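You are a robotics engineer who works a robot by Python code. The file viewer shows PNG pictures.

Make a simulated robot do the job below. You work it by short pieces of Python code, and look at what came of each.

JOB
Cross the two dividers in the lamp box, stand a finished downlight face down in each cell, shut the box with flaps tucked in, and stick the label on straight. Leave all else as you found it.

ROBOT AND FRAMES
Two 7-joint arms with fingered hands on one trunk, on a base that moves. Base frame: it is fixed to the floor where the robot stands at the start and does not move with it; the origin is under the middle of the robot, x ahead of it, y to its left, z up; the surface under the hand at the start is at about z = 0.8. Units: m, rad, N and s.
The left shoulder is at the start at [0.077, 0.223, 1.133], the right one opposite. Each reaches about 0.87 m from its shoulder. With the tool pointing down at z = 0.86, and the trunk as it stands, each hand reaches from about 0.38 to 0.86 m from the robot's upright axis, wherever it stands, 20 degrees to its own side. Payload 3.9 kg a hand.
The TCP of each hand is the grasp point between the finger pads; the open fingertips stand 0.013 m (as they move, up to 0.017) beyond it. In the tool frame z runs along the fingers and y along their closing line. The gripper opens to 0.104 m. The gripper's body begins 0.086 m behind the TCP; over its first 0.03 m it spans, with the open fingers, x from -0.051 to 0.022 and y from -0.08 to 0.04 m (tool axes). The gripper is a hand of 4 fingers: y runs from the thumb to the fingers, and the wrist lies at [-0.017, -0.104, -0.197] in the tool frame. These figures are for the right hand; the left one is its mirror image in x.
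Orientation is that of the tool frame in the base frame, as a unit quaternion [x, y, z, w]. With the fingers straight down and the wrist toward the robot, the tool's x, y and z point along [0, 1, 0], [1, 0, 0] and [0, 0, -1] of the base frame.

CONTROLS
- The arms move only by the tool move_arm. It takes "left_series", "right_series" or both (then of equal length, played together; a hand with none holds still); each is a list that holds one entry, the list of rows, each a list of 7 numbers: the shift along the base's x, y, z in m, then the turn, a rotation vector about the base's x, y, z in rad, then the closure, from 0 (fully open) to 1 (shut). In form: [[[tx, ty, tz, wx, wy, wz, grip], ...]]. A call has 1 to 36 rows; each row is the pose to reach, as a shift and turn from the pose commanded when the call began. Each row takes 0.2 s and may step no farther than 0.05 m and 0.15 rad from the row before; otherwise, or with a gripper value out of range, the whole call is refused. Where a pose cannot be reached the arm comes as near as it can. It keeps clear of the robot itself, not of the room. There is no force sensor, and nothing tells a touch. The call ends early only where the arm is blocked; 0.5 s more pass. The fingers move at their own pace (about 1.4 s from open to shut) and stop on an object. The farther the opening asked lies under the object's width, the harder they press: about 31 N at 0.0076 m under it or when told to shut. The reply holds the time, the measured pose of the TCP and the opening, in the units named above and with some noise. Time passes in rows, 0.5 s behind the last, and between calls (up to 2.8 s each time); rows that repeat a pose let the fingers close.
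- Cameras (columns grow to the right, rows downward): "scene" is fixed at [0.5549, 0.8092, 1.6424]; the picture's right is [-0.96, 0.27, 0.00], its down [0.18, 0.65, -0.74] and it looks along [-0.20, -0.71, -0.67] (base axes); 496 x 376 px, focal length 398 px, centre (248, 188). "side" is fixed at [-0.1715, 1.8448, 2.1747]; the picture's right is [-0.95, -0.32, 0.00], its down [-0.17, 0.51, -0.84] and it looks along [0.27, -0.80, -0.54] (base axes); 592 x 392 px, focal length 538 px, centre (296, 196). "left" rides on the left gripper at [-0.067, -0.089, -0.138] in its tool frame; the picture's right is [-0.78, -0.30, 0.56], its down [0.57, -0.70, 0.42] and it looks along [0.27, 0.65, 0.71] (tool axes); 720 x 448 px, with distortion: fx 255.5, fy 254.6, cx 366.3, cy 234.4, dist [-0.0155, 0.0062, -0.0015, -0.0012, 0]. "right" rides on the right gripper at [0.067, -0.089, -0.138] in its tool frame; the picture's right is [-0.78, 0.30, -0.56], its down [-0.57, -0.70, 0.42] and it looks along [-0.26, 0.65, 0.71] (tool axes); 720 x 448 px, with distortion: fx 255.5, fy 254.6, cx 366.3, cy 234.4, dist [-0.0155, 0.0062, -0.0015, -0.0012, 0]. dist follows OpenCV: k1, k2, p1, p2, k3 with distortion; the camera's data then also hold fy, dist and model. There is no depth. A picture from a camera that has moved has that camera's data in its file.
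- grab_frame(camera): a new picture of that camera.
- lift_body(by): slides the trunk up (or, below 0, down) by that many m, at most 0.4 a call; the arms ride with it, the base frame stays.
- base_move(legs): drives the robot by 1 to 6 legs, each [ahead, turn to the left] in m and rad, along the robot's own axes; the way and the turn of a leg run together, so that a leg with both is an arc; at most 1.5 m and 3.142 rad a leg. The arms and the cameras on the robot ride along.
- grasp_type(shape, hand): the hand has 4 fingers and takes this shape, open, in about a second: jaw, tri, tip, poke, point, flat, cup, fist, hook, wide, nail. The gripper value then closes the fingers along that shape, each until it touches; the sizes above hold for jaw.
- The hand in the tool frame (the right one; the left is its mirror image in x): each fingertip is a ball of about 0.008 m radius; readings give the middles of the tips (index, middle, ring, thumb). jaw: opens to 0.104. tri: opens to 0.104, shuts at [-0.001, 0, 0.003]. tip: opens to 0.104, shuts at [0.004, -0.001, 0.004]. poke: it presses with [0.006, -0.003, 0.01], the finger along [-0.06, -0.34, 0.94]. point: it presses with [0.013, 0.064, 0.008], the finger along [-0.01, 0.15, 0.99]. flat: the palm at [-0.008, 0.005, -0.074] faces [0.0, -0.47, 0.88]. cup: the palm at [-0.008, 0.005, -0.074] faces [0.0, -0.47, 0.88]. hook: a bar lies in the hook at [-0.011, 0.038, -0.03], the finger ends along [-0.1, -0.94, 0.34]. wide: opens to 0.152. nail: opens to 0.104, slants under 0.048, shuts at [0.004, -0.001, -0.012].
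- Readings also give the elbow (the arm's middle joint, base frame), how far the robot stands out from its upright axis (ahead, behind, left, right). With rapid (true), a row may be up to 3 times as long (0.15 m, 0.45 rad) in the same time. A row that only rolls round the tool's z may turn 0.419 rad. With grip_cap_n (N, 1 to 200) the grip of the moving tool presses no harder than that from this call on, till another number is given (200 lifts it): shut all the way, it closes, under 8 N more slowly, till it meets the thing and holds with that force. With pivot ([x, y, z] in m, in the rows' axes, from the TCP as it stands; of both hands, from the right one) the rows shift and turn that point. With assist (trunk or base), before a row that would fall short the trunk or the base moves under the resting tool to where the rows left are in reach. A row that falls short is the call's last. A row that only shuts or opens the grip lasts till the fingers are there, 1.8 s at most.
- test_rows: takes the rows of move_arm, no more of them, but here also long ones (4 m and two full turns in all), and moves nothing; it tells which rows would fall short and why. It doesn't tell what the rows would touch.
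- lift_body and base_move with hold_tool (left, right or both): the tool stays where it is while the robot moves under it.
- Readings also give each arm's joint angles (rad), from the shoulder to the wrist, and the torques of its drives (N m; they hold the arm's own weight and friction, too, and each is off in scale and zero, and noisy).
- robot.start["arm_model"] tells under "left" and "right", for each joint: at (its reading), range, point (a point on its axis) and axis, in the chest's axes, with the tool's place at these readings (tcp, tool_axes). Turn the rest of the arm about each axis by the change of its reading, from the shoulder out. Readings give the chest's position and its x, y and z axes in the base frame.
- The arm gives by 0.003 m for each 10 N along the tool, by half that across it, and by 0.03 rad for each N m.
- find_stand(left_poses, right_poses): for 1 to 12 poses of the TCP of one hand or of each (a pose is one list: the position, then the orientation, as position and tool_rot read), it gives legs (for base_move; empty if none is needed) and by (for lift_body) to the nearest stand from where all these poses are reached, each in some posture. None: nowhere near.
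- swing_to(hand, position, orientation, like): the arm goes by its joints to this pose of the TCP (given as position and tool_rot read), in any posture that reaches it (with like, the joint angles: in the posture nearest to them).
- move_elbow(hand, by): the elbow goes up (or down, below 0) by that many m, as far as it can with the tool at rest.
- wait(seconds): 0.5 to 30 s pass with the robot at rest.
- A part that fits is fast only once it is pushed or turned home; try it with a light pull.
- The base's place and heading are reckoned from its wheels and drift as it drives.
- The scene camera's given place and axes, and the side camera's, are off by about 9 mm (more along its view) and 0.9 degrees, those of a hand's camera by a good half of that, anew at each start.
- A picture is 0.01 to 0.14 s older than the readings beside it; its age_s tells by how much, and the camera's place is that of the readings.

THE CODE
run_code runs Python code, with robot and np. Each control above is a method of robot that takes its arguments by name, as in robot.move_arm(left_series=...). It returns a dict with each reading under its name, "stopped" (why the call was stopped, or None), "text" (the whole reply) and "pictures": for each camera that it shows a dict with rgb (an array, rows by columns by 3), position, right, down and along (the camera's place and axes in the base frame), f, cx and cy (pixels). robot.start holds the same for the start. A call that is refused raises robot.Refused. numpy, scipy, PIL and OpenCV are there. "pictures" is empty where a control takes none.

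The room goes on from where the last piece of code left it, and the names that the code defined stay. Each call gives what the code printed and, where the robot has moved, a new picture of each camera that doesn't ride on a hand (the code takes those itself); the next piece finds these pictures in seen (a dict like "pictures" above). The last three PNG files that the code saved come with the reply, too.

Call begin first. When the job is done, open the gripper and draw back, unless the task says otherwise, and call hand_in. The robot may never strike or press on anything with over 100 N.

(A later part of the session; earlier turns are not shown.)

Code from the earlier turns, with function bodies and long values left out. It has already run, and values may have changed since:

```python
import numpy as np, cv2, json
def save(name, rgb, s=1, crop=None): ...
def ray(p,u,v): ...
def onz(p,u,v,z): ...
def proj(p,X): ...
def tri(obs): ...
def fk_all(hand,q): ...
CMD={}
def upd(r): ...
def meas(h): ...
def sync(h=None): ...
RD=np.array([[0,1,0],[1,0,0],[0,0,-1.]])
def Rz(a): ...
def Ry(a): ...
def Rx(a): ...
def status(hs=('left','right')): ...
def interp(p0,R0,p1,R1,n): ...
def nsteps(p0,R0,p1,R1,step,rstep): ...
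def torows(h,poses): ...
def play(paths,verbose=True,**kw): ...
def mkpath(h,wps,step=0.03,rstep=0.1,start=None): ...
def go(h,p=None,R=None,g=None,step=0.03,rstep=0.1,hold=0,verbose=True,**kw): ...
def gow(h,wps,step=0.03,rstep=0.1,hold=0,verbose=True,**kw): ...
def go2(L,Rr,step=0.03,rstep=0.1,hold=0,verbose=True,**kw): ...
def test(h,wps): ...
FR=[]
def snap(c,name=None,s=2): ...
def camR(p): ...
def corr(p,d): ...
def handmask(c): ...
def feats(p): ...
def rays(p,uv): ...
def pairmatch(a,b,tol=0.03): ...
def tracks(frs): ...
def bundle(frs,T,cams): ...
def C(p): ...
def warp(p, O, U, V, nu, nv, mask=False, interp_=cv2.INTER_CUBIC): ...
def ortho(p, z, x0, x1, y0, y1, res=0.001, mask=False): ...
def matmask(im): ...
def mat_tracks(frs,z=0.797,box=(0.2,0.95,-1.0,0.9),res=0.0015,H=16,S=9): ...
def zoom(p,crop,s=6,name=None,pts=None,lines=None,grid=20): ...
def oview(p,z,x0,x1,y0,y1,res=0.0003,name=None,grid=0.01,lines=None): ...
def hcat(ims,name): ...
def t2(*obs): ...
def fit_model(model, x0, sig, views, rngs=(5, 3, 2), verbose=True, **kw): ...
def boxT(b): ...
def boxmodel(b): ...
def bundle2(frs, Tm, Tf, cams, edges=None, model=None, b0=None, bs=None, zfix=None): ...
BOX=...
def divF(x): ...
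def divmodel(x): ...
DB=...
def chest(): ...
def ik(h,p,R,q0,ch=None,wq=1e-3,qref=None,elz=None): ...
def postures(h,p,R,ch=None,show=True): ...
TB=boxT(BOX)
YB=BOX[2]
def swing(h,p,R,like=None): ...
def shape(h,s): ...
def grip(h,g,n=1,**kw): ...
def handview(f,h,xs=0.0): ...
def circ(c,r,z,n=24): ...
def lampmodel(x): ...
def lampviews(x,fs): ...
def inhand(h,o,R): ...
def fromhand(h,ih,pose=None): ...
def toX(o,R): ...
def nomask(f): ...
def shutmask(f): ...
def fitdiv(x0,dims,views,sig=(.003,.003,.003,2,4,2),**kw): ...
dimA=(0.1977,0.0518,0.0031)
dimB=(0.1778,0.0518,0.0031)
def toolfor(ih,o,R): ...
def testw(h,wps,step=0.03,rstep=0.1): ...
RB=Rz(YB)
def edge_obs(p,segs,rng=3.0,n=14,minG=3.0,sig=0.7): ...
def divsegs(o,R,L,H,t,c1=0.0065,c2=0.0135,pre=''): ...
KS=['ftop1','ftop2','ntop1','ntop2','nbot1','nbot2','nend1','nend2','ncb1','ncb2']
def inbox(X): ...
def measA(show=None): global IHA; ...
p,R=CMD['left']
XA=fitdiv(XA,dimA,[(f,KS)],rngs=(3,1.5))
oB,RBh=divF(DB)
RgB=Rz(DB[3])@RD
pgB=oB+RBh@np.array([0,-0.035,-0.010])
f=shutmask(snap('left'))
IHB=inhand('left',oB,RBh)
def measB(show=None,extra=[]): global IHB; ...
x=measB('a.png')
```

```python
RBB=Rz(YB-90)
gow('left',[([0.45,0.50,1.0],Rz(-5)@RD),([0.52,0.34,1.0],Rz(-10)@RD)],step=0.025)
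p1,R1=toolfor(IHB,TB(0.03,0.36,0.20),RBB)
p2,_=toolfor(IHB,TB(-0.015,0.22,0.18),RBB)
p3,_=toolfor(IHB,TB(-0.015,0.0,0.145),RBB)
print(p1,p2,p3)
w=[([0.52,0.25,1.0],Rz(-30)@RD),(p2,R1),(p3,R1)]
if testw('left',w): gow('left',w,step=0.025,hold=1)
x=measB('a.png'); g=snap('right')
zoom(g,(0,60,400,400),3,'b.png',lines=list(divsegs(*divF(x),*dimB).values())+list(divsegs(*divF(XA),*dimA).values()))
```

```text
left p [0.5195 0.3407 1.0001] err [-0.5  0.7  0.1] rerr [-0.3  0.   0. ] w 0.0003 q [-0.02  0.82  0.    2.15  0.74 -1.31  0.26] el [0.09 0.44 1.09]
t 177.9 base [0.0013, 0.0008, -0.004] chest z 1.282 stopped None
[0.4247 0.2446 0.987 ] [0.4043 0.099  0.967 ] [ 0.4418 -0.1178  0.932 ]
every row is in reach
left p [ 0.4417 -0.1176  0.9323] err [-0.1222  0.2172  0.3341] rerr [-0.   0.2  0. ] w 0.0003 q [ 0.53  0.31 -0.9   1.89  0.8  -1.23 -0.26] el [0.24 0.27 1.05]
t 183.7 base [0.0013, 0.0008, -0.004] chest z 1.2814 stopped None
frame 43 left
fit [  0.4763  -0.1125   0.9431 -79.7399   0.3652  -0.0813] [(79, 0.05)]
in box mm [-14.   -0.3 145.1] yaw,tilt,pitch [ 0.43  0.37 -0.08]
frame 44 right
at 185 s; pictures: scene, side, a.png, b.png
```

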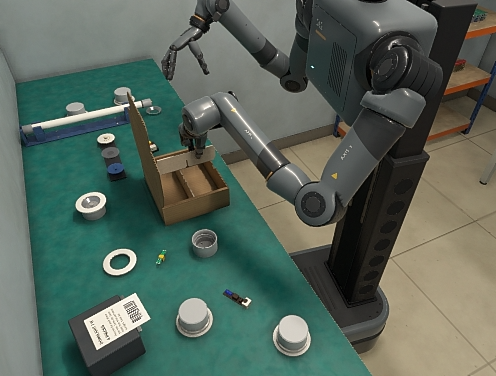

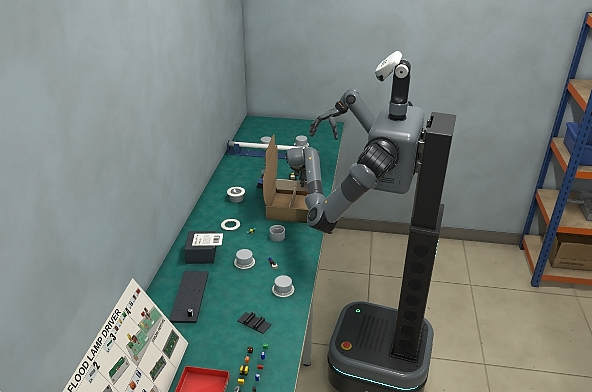

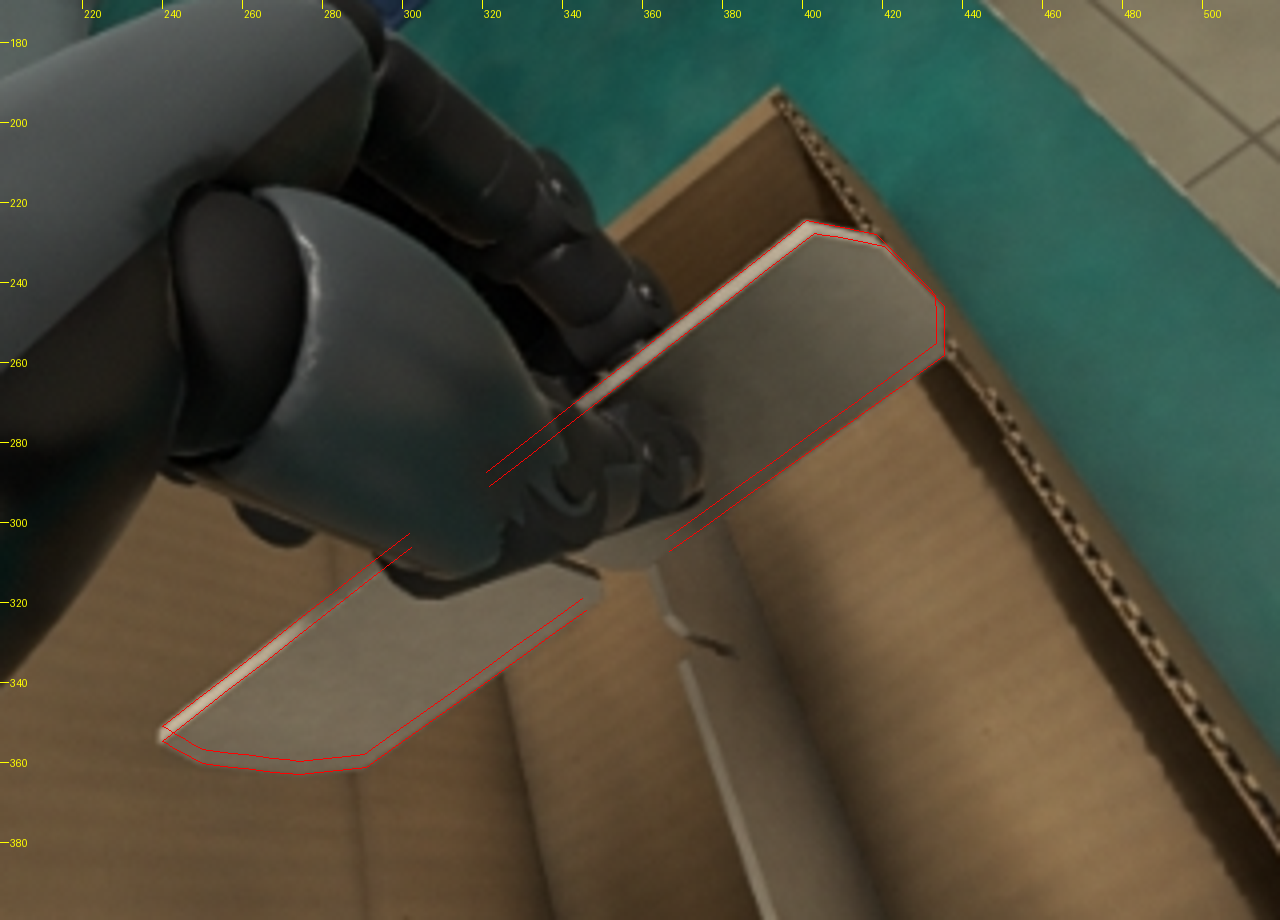

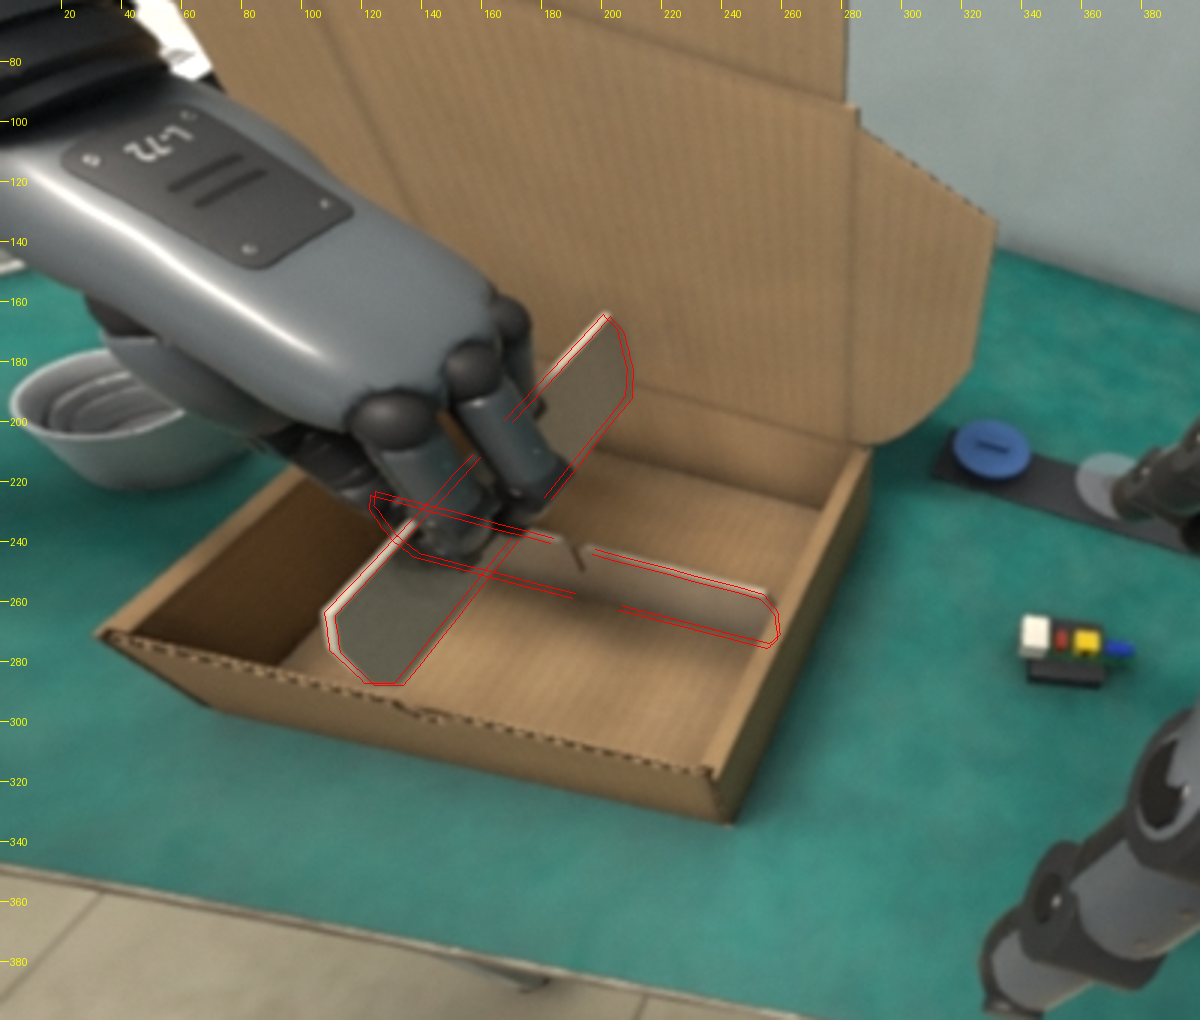

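```python
def servoB(a,b,z,step=0.01):
    p,R=toolfor(IHB,TB(a,b,z),RBB); go('left',p,R,step=step,hold=2)
servoB(-0.0005,-0.0002,0.14); x=measB()
servoB(-0.0005,-0.0002,0.112); x=measB()
f=FR[-1]
def slotlines(o,R,H,t,up):
    f=lambda a,b,z:o+R@np.array([a,b,z if up else -H-z])
    return [[f(s*t/2,0.0055,0),f(s*t/2,0.002,-0.006),f(s*t/2,0.002,-H/2),f(s*t/2,-0.002,-H/2),f(s*t/2,-0.002,-0.006),f(s*t/2,-0.0055,0)] for s in(-1,)]
def crossview(f,xB,name):
    zoom(f,(290,250,430,420),7,name,lines=list(divsegs(*divF(xB),*dimB).values())+list(divsegs(*divF(XA),*dimA).values())+slotlines(*divF(xB),0.0518,0.003,False)+slotlines(*divF(XA),0.0518,0.003,True))
crossview(f,x,'a.png'); zoom(f,(290,250,430,420),7,'b.png')
```

```text
left p [ 0.4545 -0.1168  0.9273] err [-0.4317 -1.79    0.2061] rerr [-0.1 -0.   0.1] w 0.0005 q [ 0.55  0.31 -0.88  1.85  0.84 -1.21 -0.31] el [0.25 0.27 1.05]
t 188.4 base [0.0013, 0.0008, -0.004] chest z 1.2808 stopped None
frame 45 left
fit [  0.4888  -0.1101   0.9383 -80.2005   0.0474  -0.4201] [(78, 0.06)]
in box mm [ -1.2  -0.1 140.3] yaw,tilt,pitch [-0.03  0.05 -0.42]
left p [ 0.4556 -0.1163  0.8988] err [0.308  0.5205 0.1041] rerr [-0.1  0.1  0.1] w 0.0005 q [ 0.52  0.3  -0.91  1.79  0.82 -1.14 -0.35] el [0.24 0.27 1.05]
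t 190.4 base [0.0013, 0.0008, -0.004] chest z 1.2808 stopped None
frame 46 left
fit [  0.4879  -0.1105   0.9093 -80.2032  -0.1833  -0.1912] [(78, 0.07)]
in box mm [ -2.2  -0.3 111.3] yaw,tilt,pitch [-0.03 -0.18 -0.19]
at 191 s; pictures: scene, side, a.png, b.png
```

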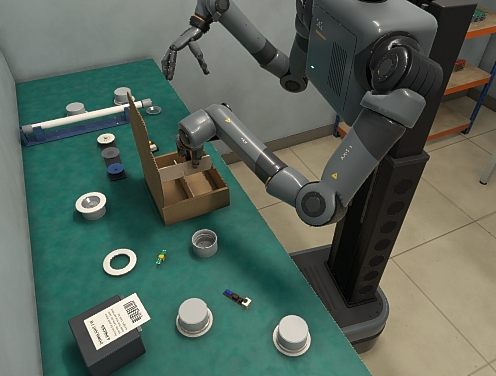

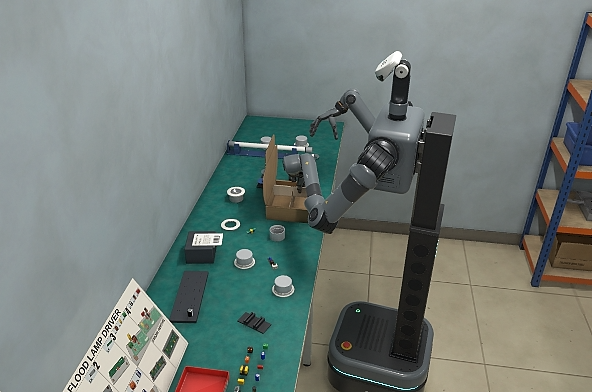

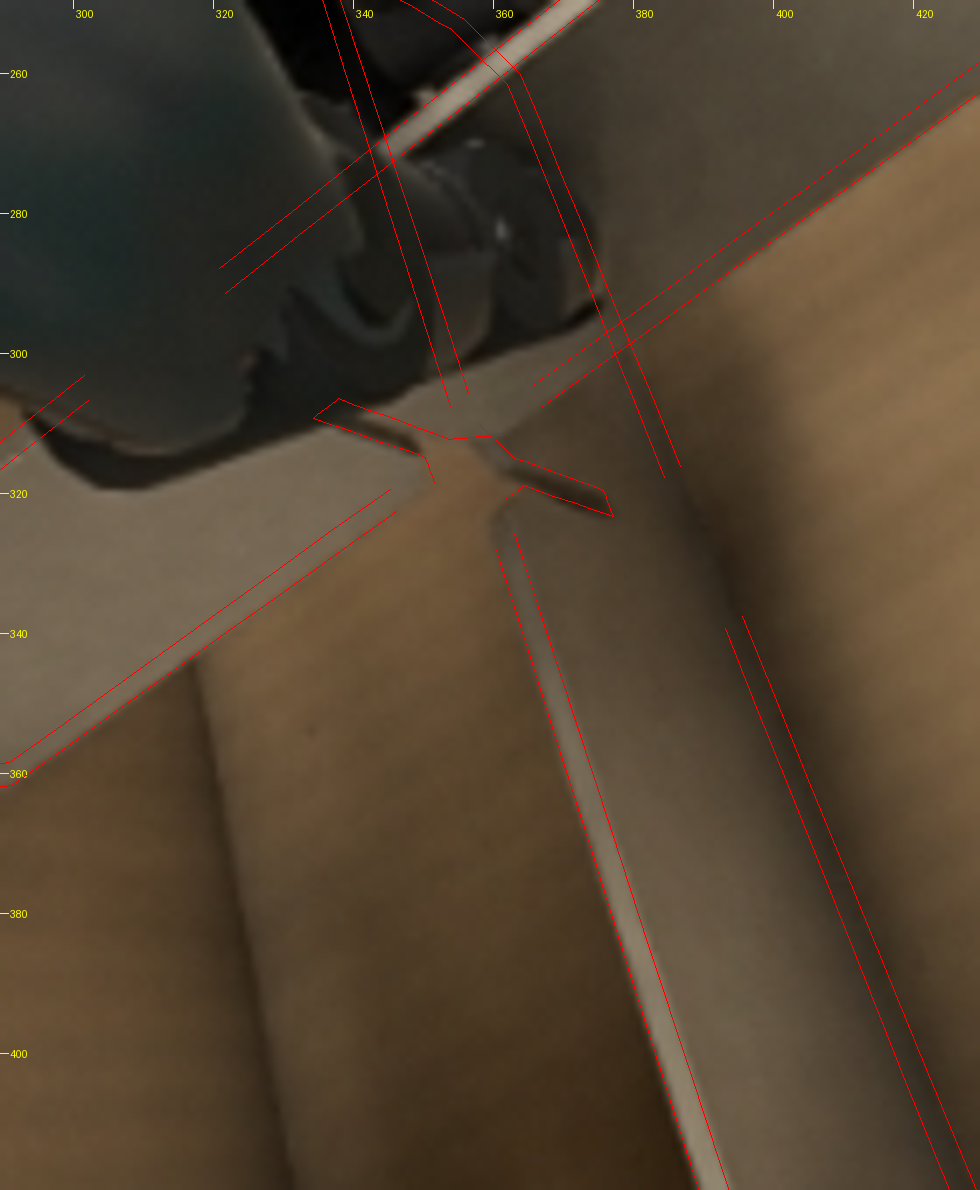

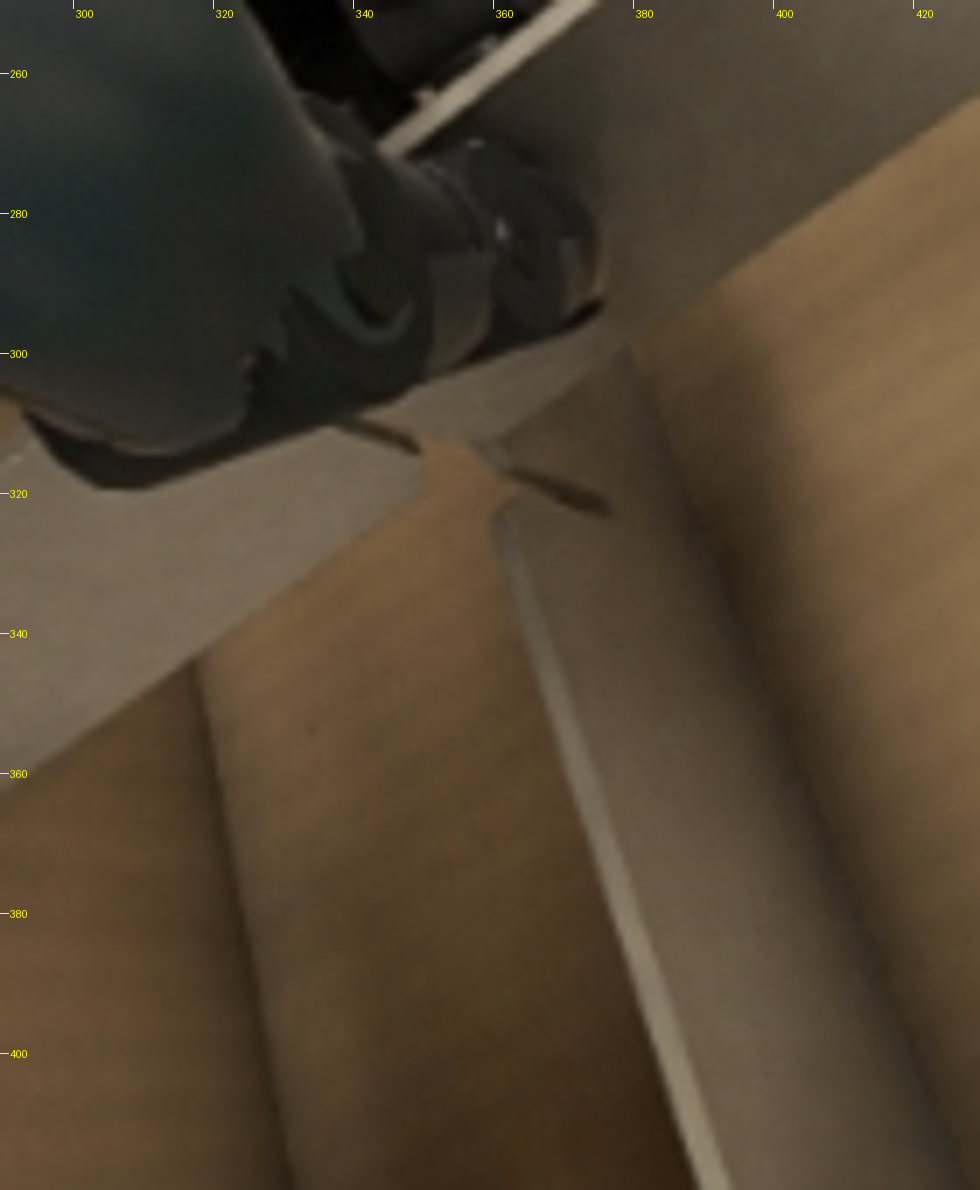

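```python
def rel(h,a,b,z,**kw): return go(h,CMD[h][0]+RB@np.array([a,b,z]),**kw)
rel('left',0.0012,0,0,verbose=False)
rel('left',0,0,-0.024,step=0.003,hold=1); x=measB(); crossview(FR[-1],x,'a.png')
rel('left',0,0,-0.016,step=0.002,hold=1); x=measB(); crossview(FR[-1],x,'b.png')
```

```text
left p [ 0.4555 -0.1164  0.8749] err [-0.9744  0.2156  0.2041] rerr [-0.1  0.1  0.1] w 0.0008 q [ 0.51  0.3  -0.93  1.74  0.82 -1.09 -0.38] el [0.24 0.27 1.04]
t 195.6 base [0.0013, 0.0008, -0.004] chest z 1.2808 stopped None
frame 47 left
fit [  0.4901  -0.1123   0.8855 -81.4006  -0.2251  -0.6648] [(79, 0.06)]
in box mm [-0.3 -2.5 87.5] yaw,tilt,pitch [-1.23 -0.23 -0.66]
left p [ 0.4573 -0.1168  0.8583] err [ 0.8256 -0.1844 -0.3959] rerr [-0.1  0.1  0.1] w 0.0008 q [ 0.5   0.29 -0.94  1.7   0.81 -1.06 -0.4 ] el [0.23 0.27 1.04]
t 198.5 base [0.0013, 0.0008, -0.004] chest z 1.2808 stopped None
frame 48 left
fit [  0.4908  -0.1122   0.8699 -81.4966  -0.373   -0.7964] [(77, 0.08)]
in box mm [ 0.4 -2.5 71.9] yaw,tilt,pitch [-1.33 -0.37 -0.8 ]
at 199 s; pictures: scene, side, a.png, b.png
```

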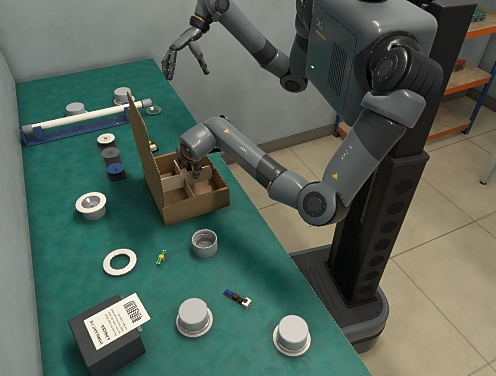

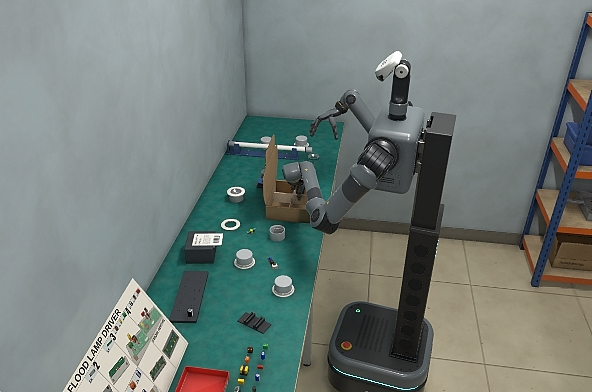

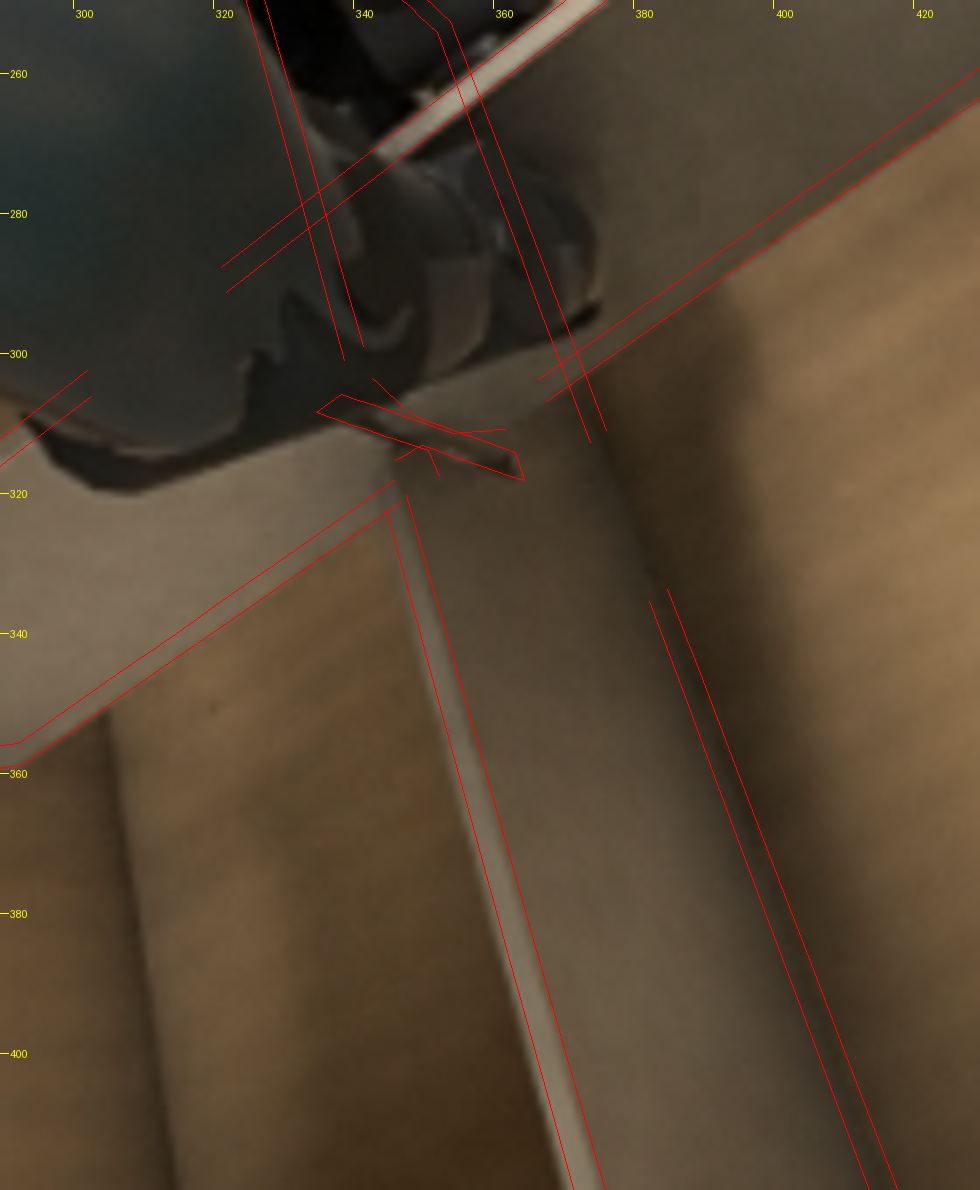

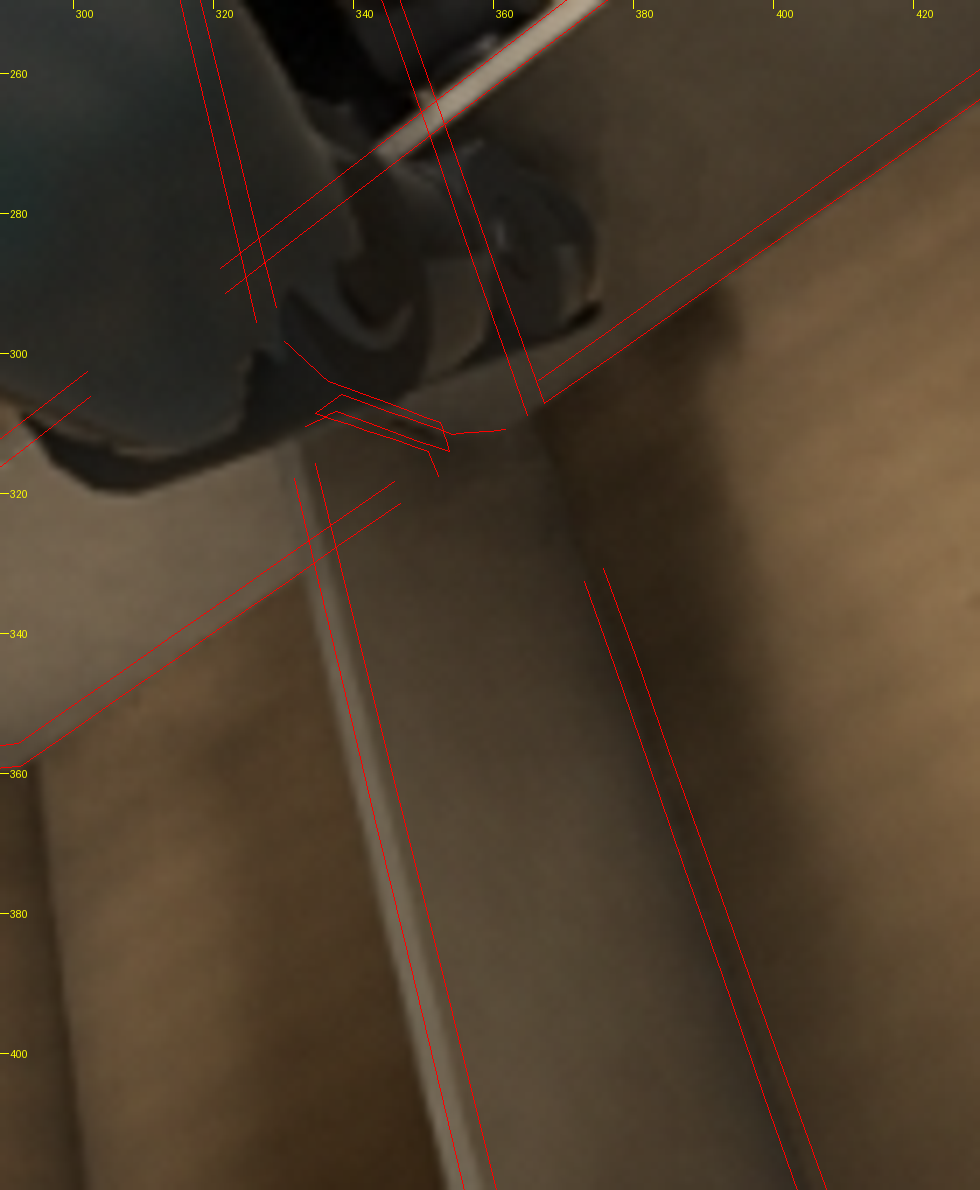

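```python
p,R=CMD['left']
go('left',p+RB@np.array([0,0.001,-0.018]),Rz(0.9)@R,step=0.002,hold=2); x=measB()
grip('left',0.8,2)
go('left',CMD['left'][0]+[0,0,0.03],step=0.008,verbose=False)
go('left',TB(-0.03,0.06,0.17),Rz(YB-70)@RD,g=0.8,hold=1)
f=shutmask(snap('left','a.png')); g=snap('right')
XB=fitdiv(x,dimB,[(f,['ftop1','ftop2','ntop1','ntop2','nbot2']),(g,['ftop1','ftop2','ntop1','ntop2'])],rngs=(3,1.5)); XA=fitdiv(XA,dimA,[(f,['ftop1','ftop2','ntop1','ntop2','nbot1']),(g,['ftop1','ftop2','ntop1','ntop2'])],rngs=(3,1.5))
print(inbox(XA[:3]),inbox(XB[:3]),XA[3]-YB,XB[3]-YB)
zoom(g,(0,160,330,360),4,'b.png')
```

```text
left p [ 0.4568 -0.1158  0.8408] err [ 0.4964 -0.1697  0.1041] rerr [-0.2  0.1  0.1] w 0.0011 q [ 0.48  0.28 -0.96  1.66  0.79 -1.02 -0.41] el [0.23 0.27 1.03]
t 203.6 base [0.0013, 0.0008, -0.004] chest z 1.2808 stopped None
frame 49 left
fit [  0.4875  -0.1092   0.8519 -79.4099  -0.335    0.4061] [(72, 0.09)]
in box mm [-2.4  1.  53.9] yaw,tilt,pitch [ 0.76 -0.34  0.41]
g 0.8 w 0.0217 [[-0.0075, 0.0178, 0.0048], [0.0112, 0.0175, 0.0028], [0.0303, -0.0059, -0.0539], [-0.0004, -0.019, 0.0034]]
left p [ 0.4507 -0.0566  0.9676] err [ 0.5094 -0.7821 -0.4   ] rerr [ 0.  -0.1 -0. ] w 0.0217 q [ 0.4   0.37 -0.8   2.1   0.55 -1.37  0.09] el [0.21 0.3  1.03]
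t 209.4 base [0.0013, 0.0008, -0.004] chest z 1.2814 stopped None
frame 50 left
frame 51 right
fit [  0.4876  -0.1097   0.8525 -79.7199  -0.0955  -0.0037] [(44, 0.08), (56, 0.37)]
fit [ 0.4869 -0.1106  0.8581  9.4516  0.7171 -0.5517] [(70, 0.16), (56, 0.59)]
[-0.0031 -0.0002  0.0601] [-0.0024  0.0005  0.0545] -0.3796749154186543 -89.55112174662278
at 211 s; pictures: scene, side, a.png, b.png
```

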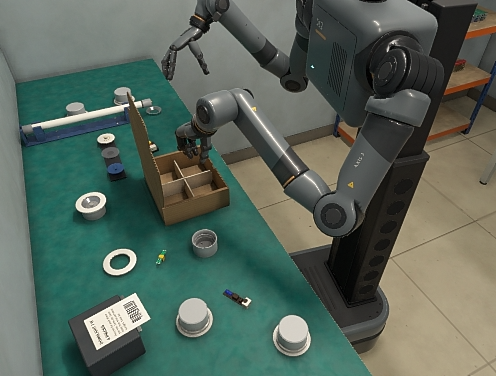

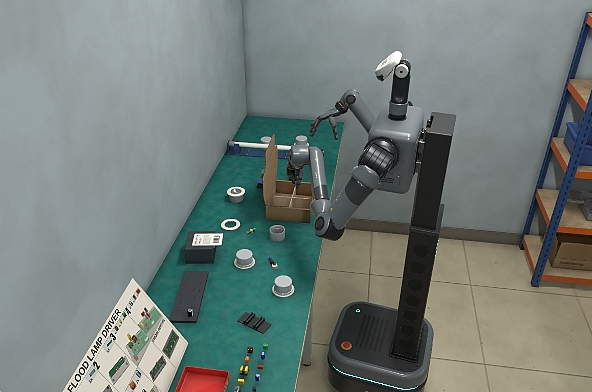

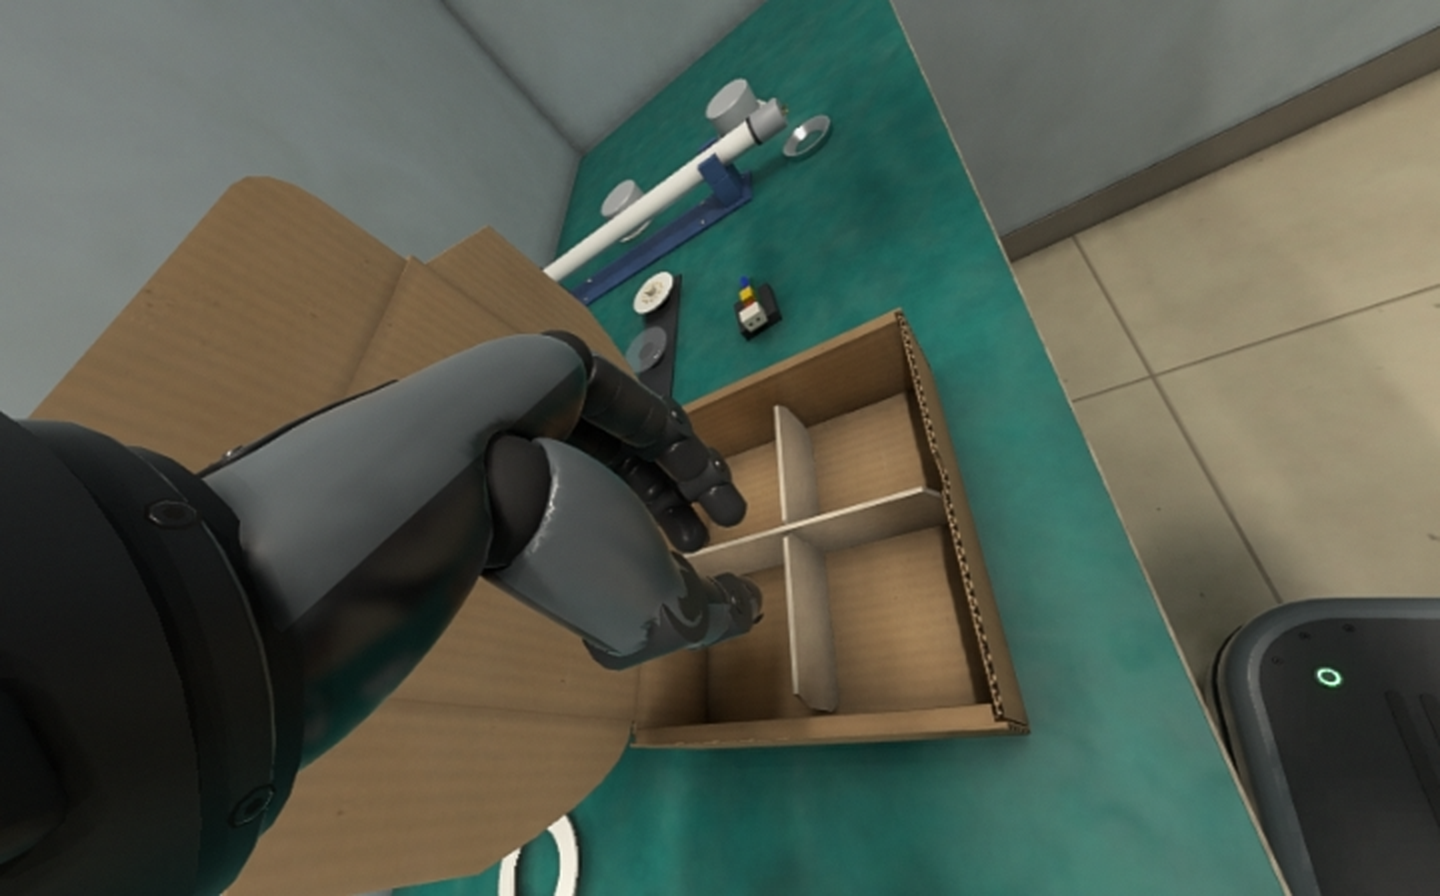

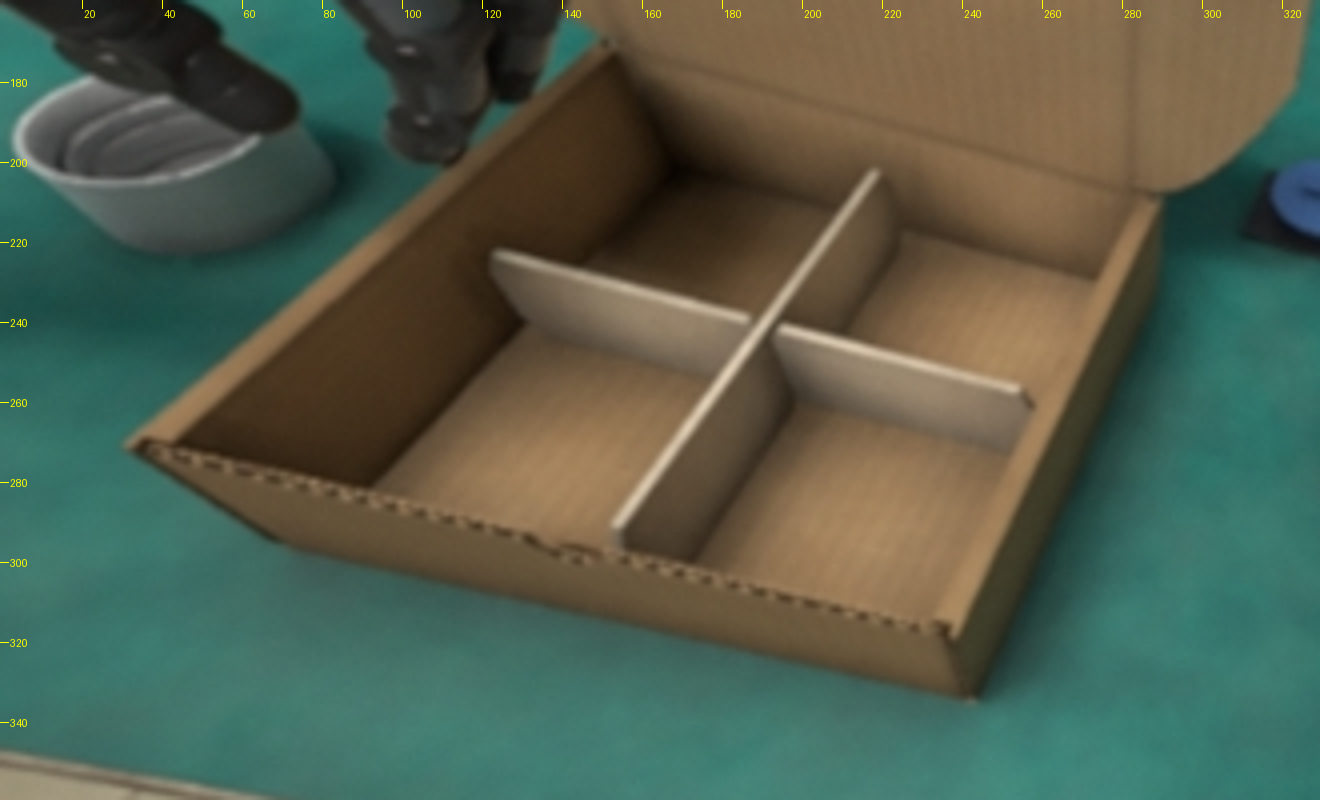

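```python
def crossmodel(x):
    # box x,y,yaw; cross a,b; yawA,yawB; heights A,B
    b=BOX.copy(); b[:3]=x[:3]; M=boxmodel(b); T=boxT(b)
    M.update(divsegs(T(x[3],x[4],x[7]),Rz(x[2]+x[5]),*dimA,pre='A')); M.update(divsegs(T(x[3],x[4],x[8]),Rz(x[2]-90+x[6]),*dimB,pre='B'))
    return M
tops=lambda d,e='12':[d+n+'top'+k for n in'nf' for k in e]
go('left',TB(-0.05,0.10,0.17),Rz(YB-20)@RD,hold=1); f2=shutmask(snap('left','a.png'))
X0=[*BOX[:3],-0.001,0,0,0,0.0545,0.0545]
XC=fit_model(crossmodel,X0,[.002,.002,.5,.004,.004,2,2,.003,.003],[(f,['Lti','Lto','Rti','Rto','Fbo']+tops('A')+tops('B','2')),(f2,['Rti','Rto','Lti','Lto']+tops('A')+tops('B'))],rngs=(3,1.5))
M=crossmodel(XC); zoom(f2,(340,100,720,448),4,'b.png',lines=[M[k] for k in M if 'top' in k or k in('Fti','Rti','Lti')])
```

```text
left p [ 0.4236 -0.0195  0.9676] err [-0.0544  0.3203 -0.4   ] rerr [-0.1  0.2  0.2] w 0.0217 q [ 0.18  0.22 -0.94  2.17 -0.21 -1.65  0.82] el [0.14 0.26 1.  ]
t 215.1 base [0.0013, 0.0008, -0.004] chest z 1.2814 stopped None
frame 52 left
fit [ 0.4901 -0.1099  9.8896 -0.0035 -0.0023 -0.2328  0.325   0.0602  0.049 ] [(152, 0.22), (153, 0.15)]
at 216 s; pictures: scene, side, a.png, b.png
```

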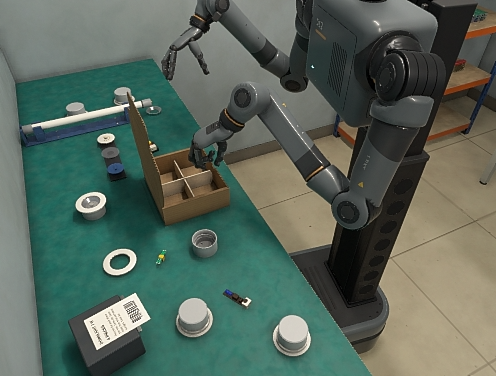

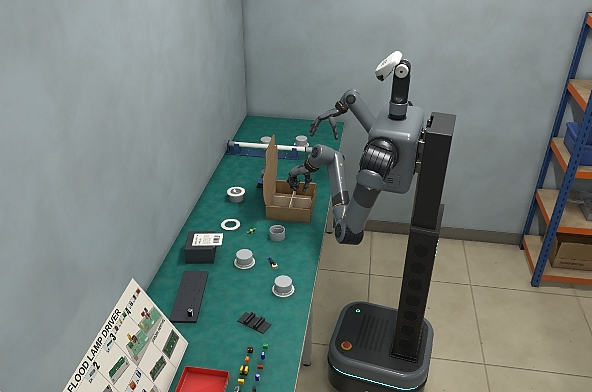

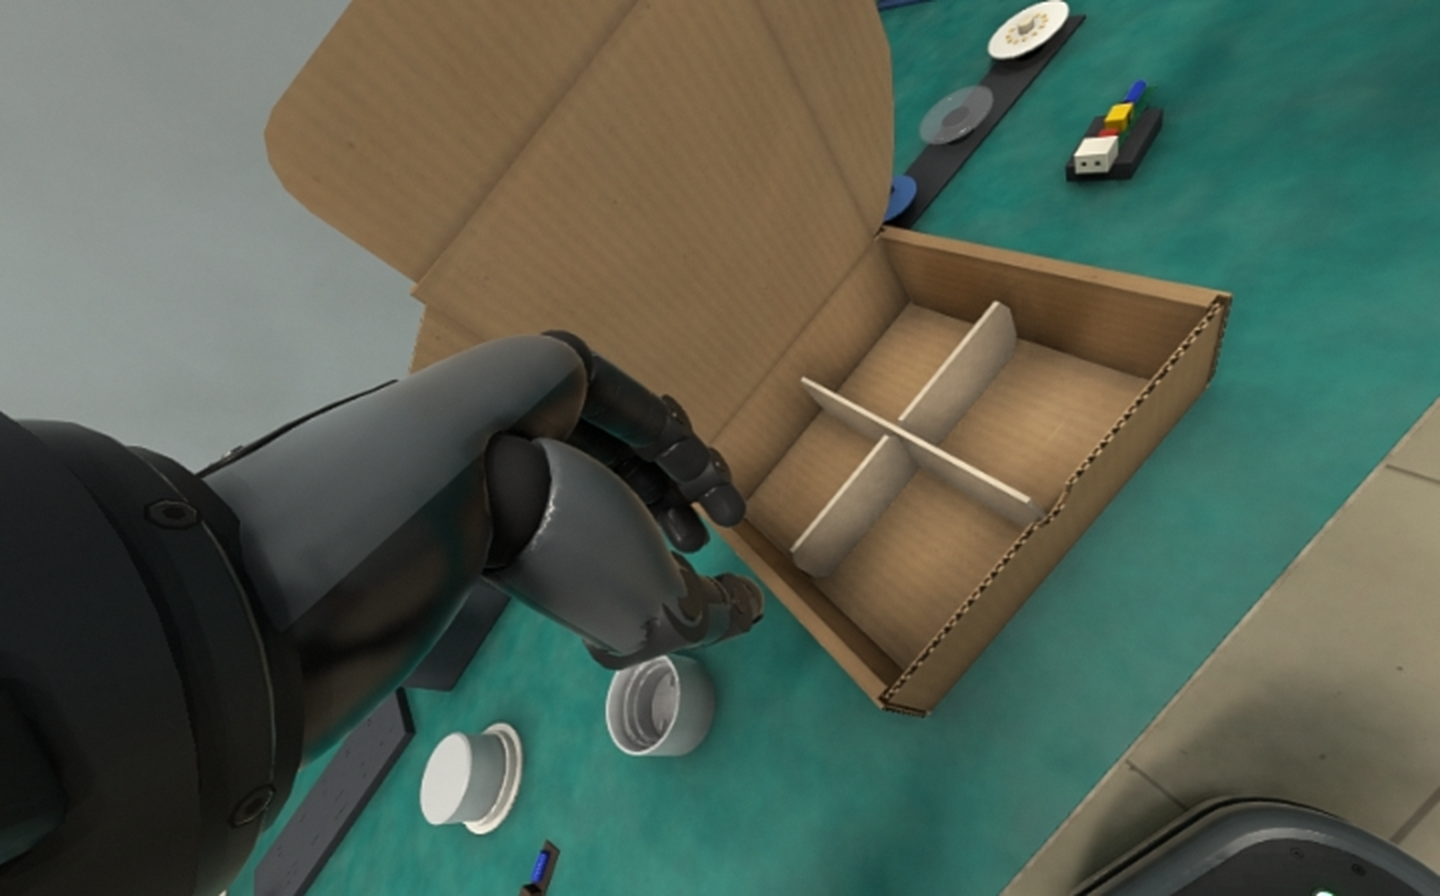

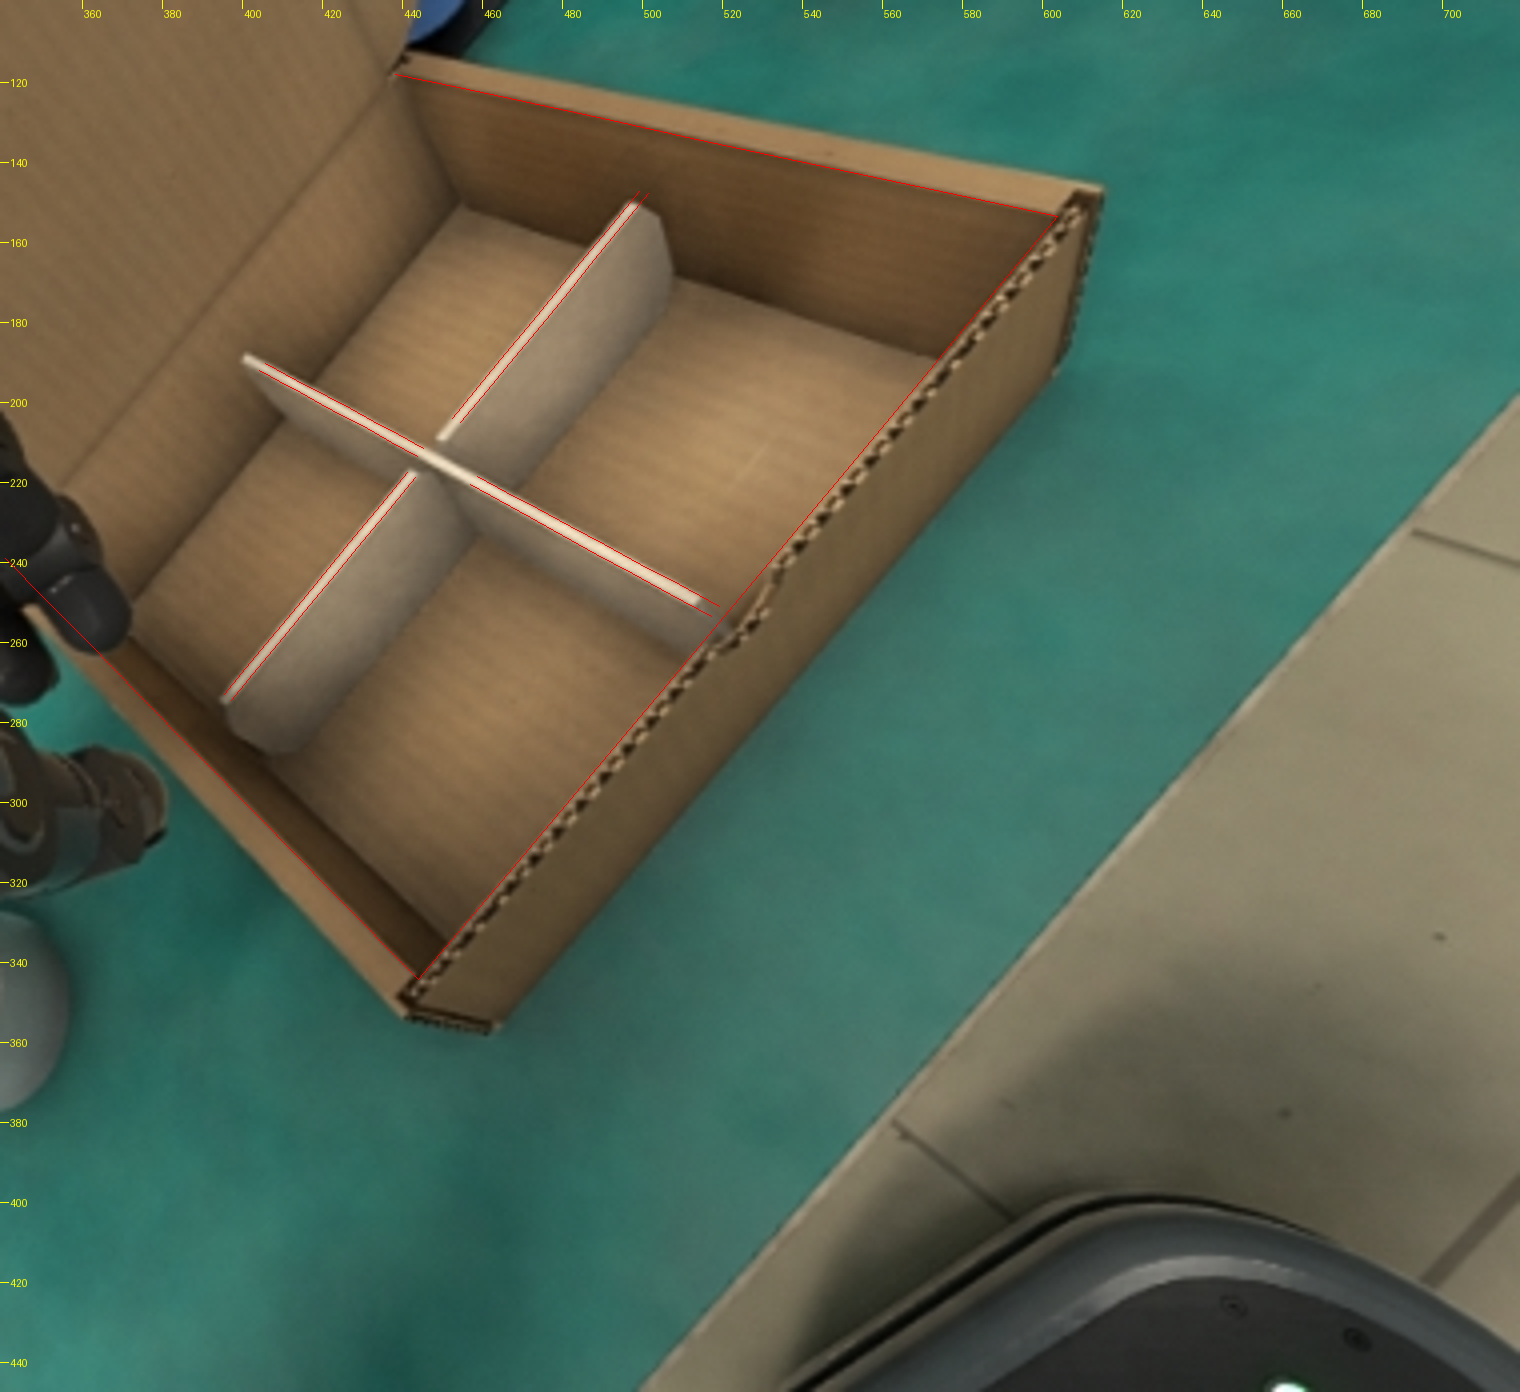

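```python
XC=fit_model(crossmodel,X0,[.002,.002,.5,.004,.004,2,2,.00002,.00002],[(f,['Lti','Lto','Rti','Rto','Fbo']+tops('A')+tops('B','2')),(f2,['Rti','Rto','Lti','Lto']+tops('A')+tops('B'))],rngs=(3,1.5))
M=crossmodel(XC); zoom(f2,(380,130,560,300),7,'b.png',lines=[M[k] for k in M if k[:2] in('An','Bn') or k in('Fti','Rti','Lti')])
```

```text
fit [ 0.4901 -0.1099  9.8973 -0.0002 -0.0007 -0.1884  0.225   0.0545  0.0545] [(152, 0.56), (153, 0.23)]
at 216 s; pictures: b.png
```

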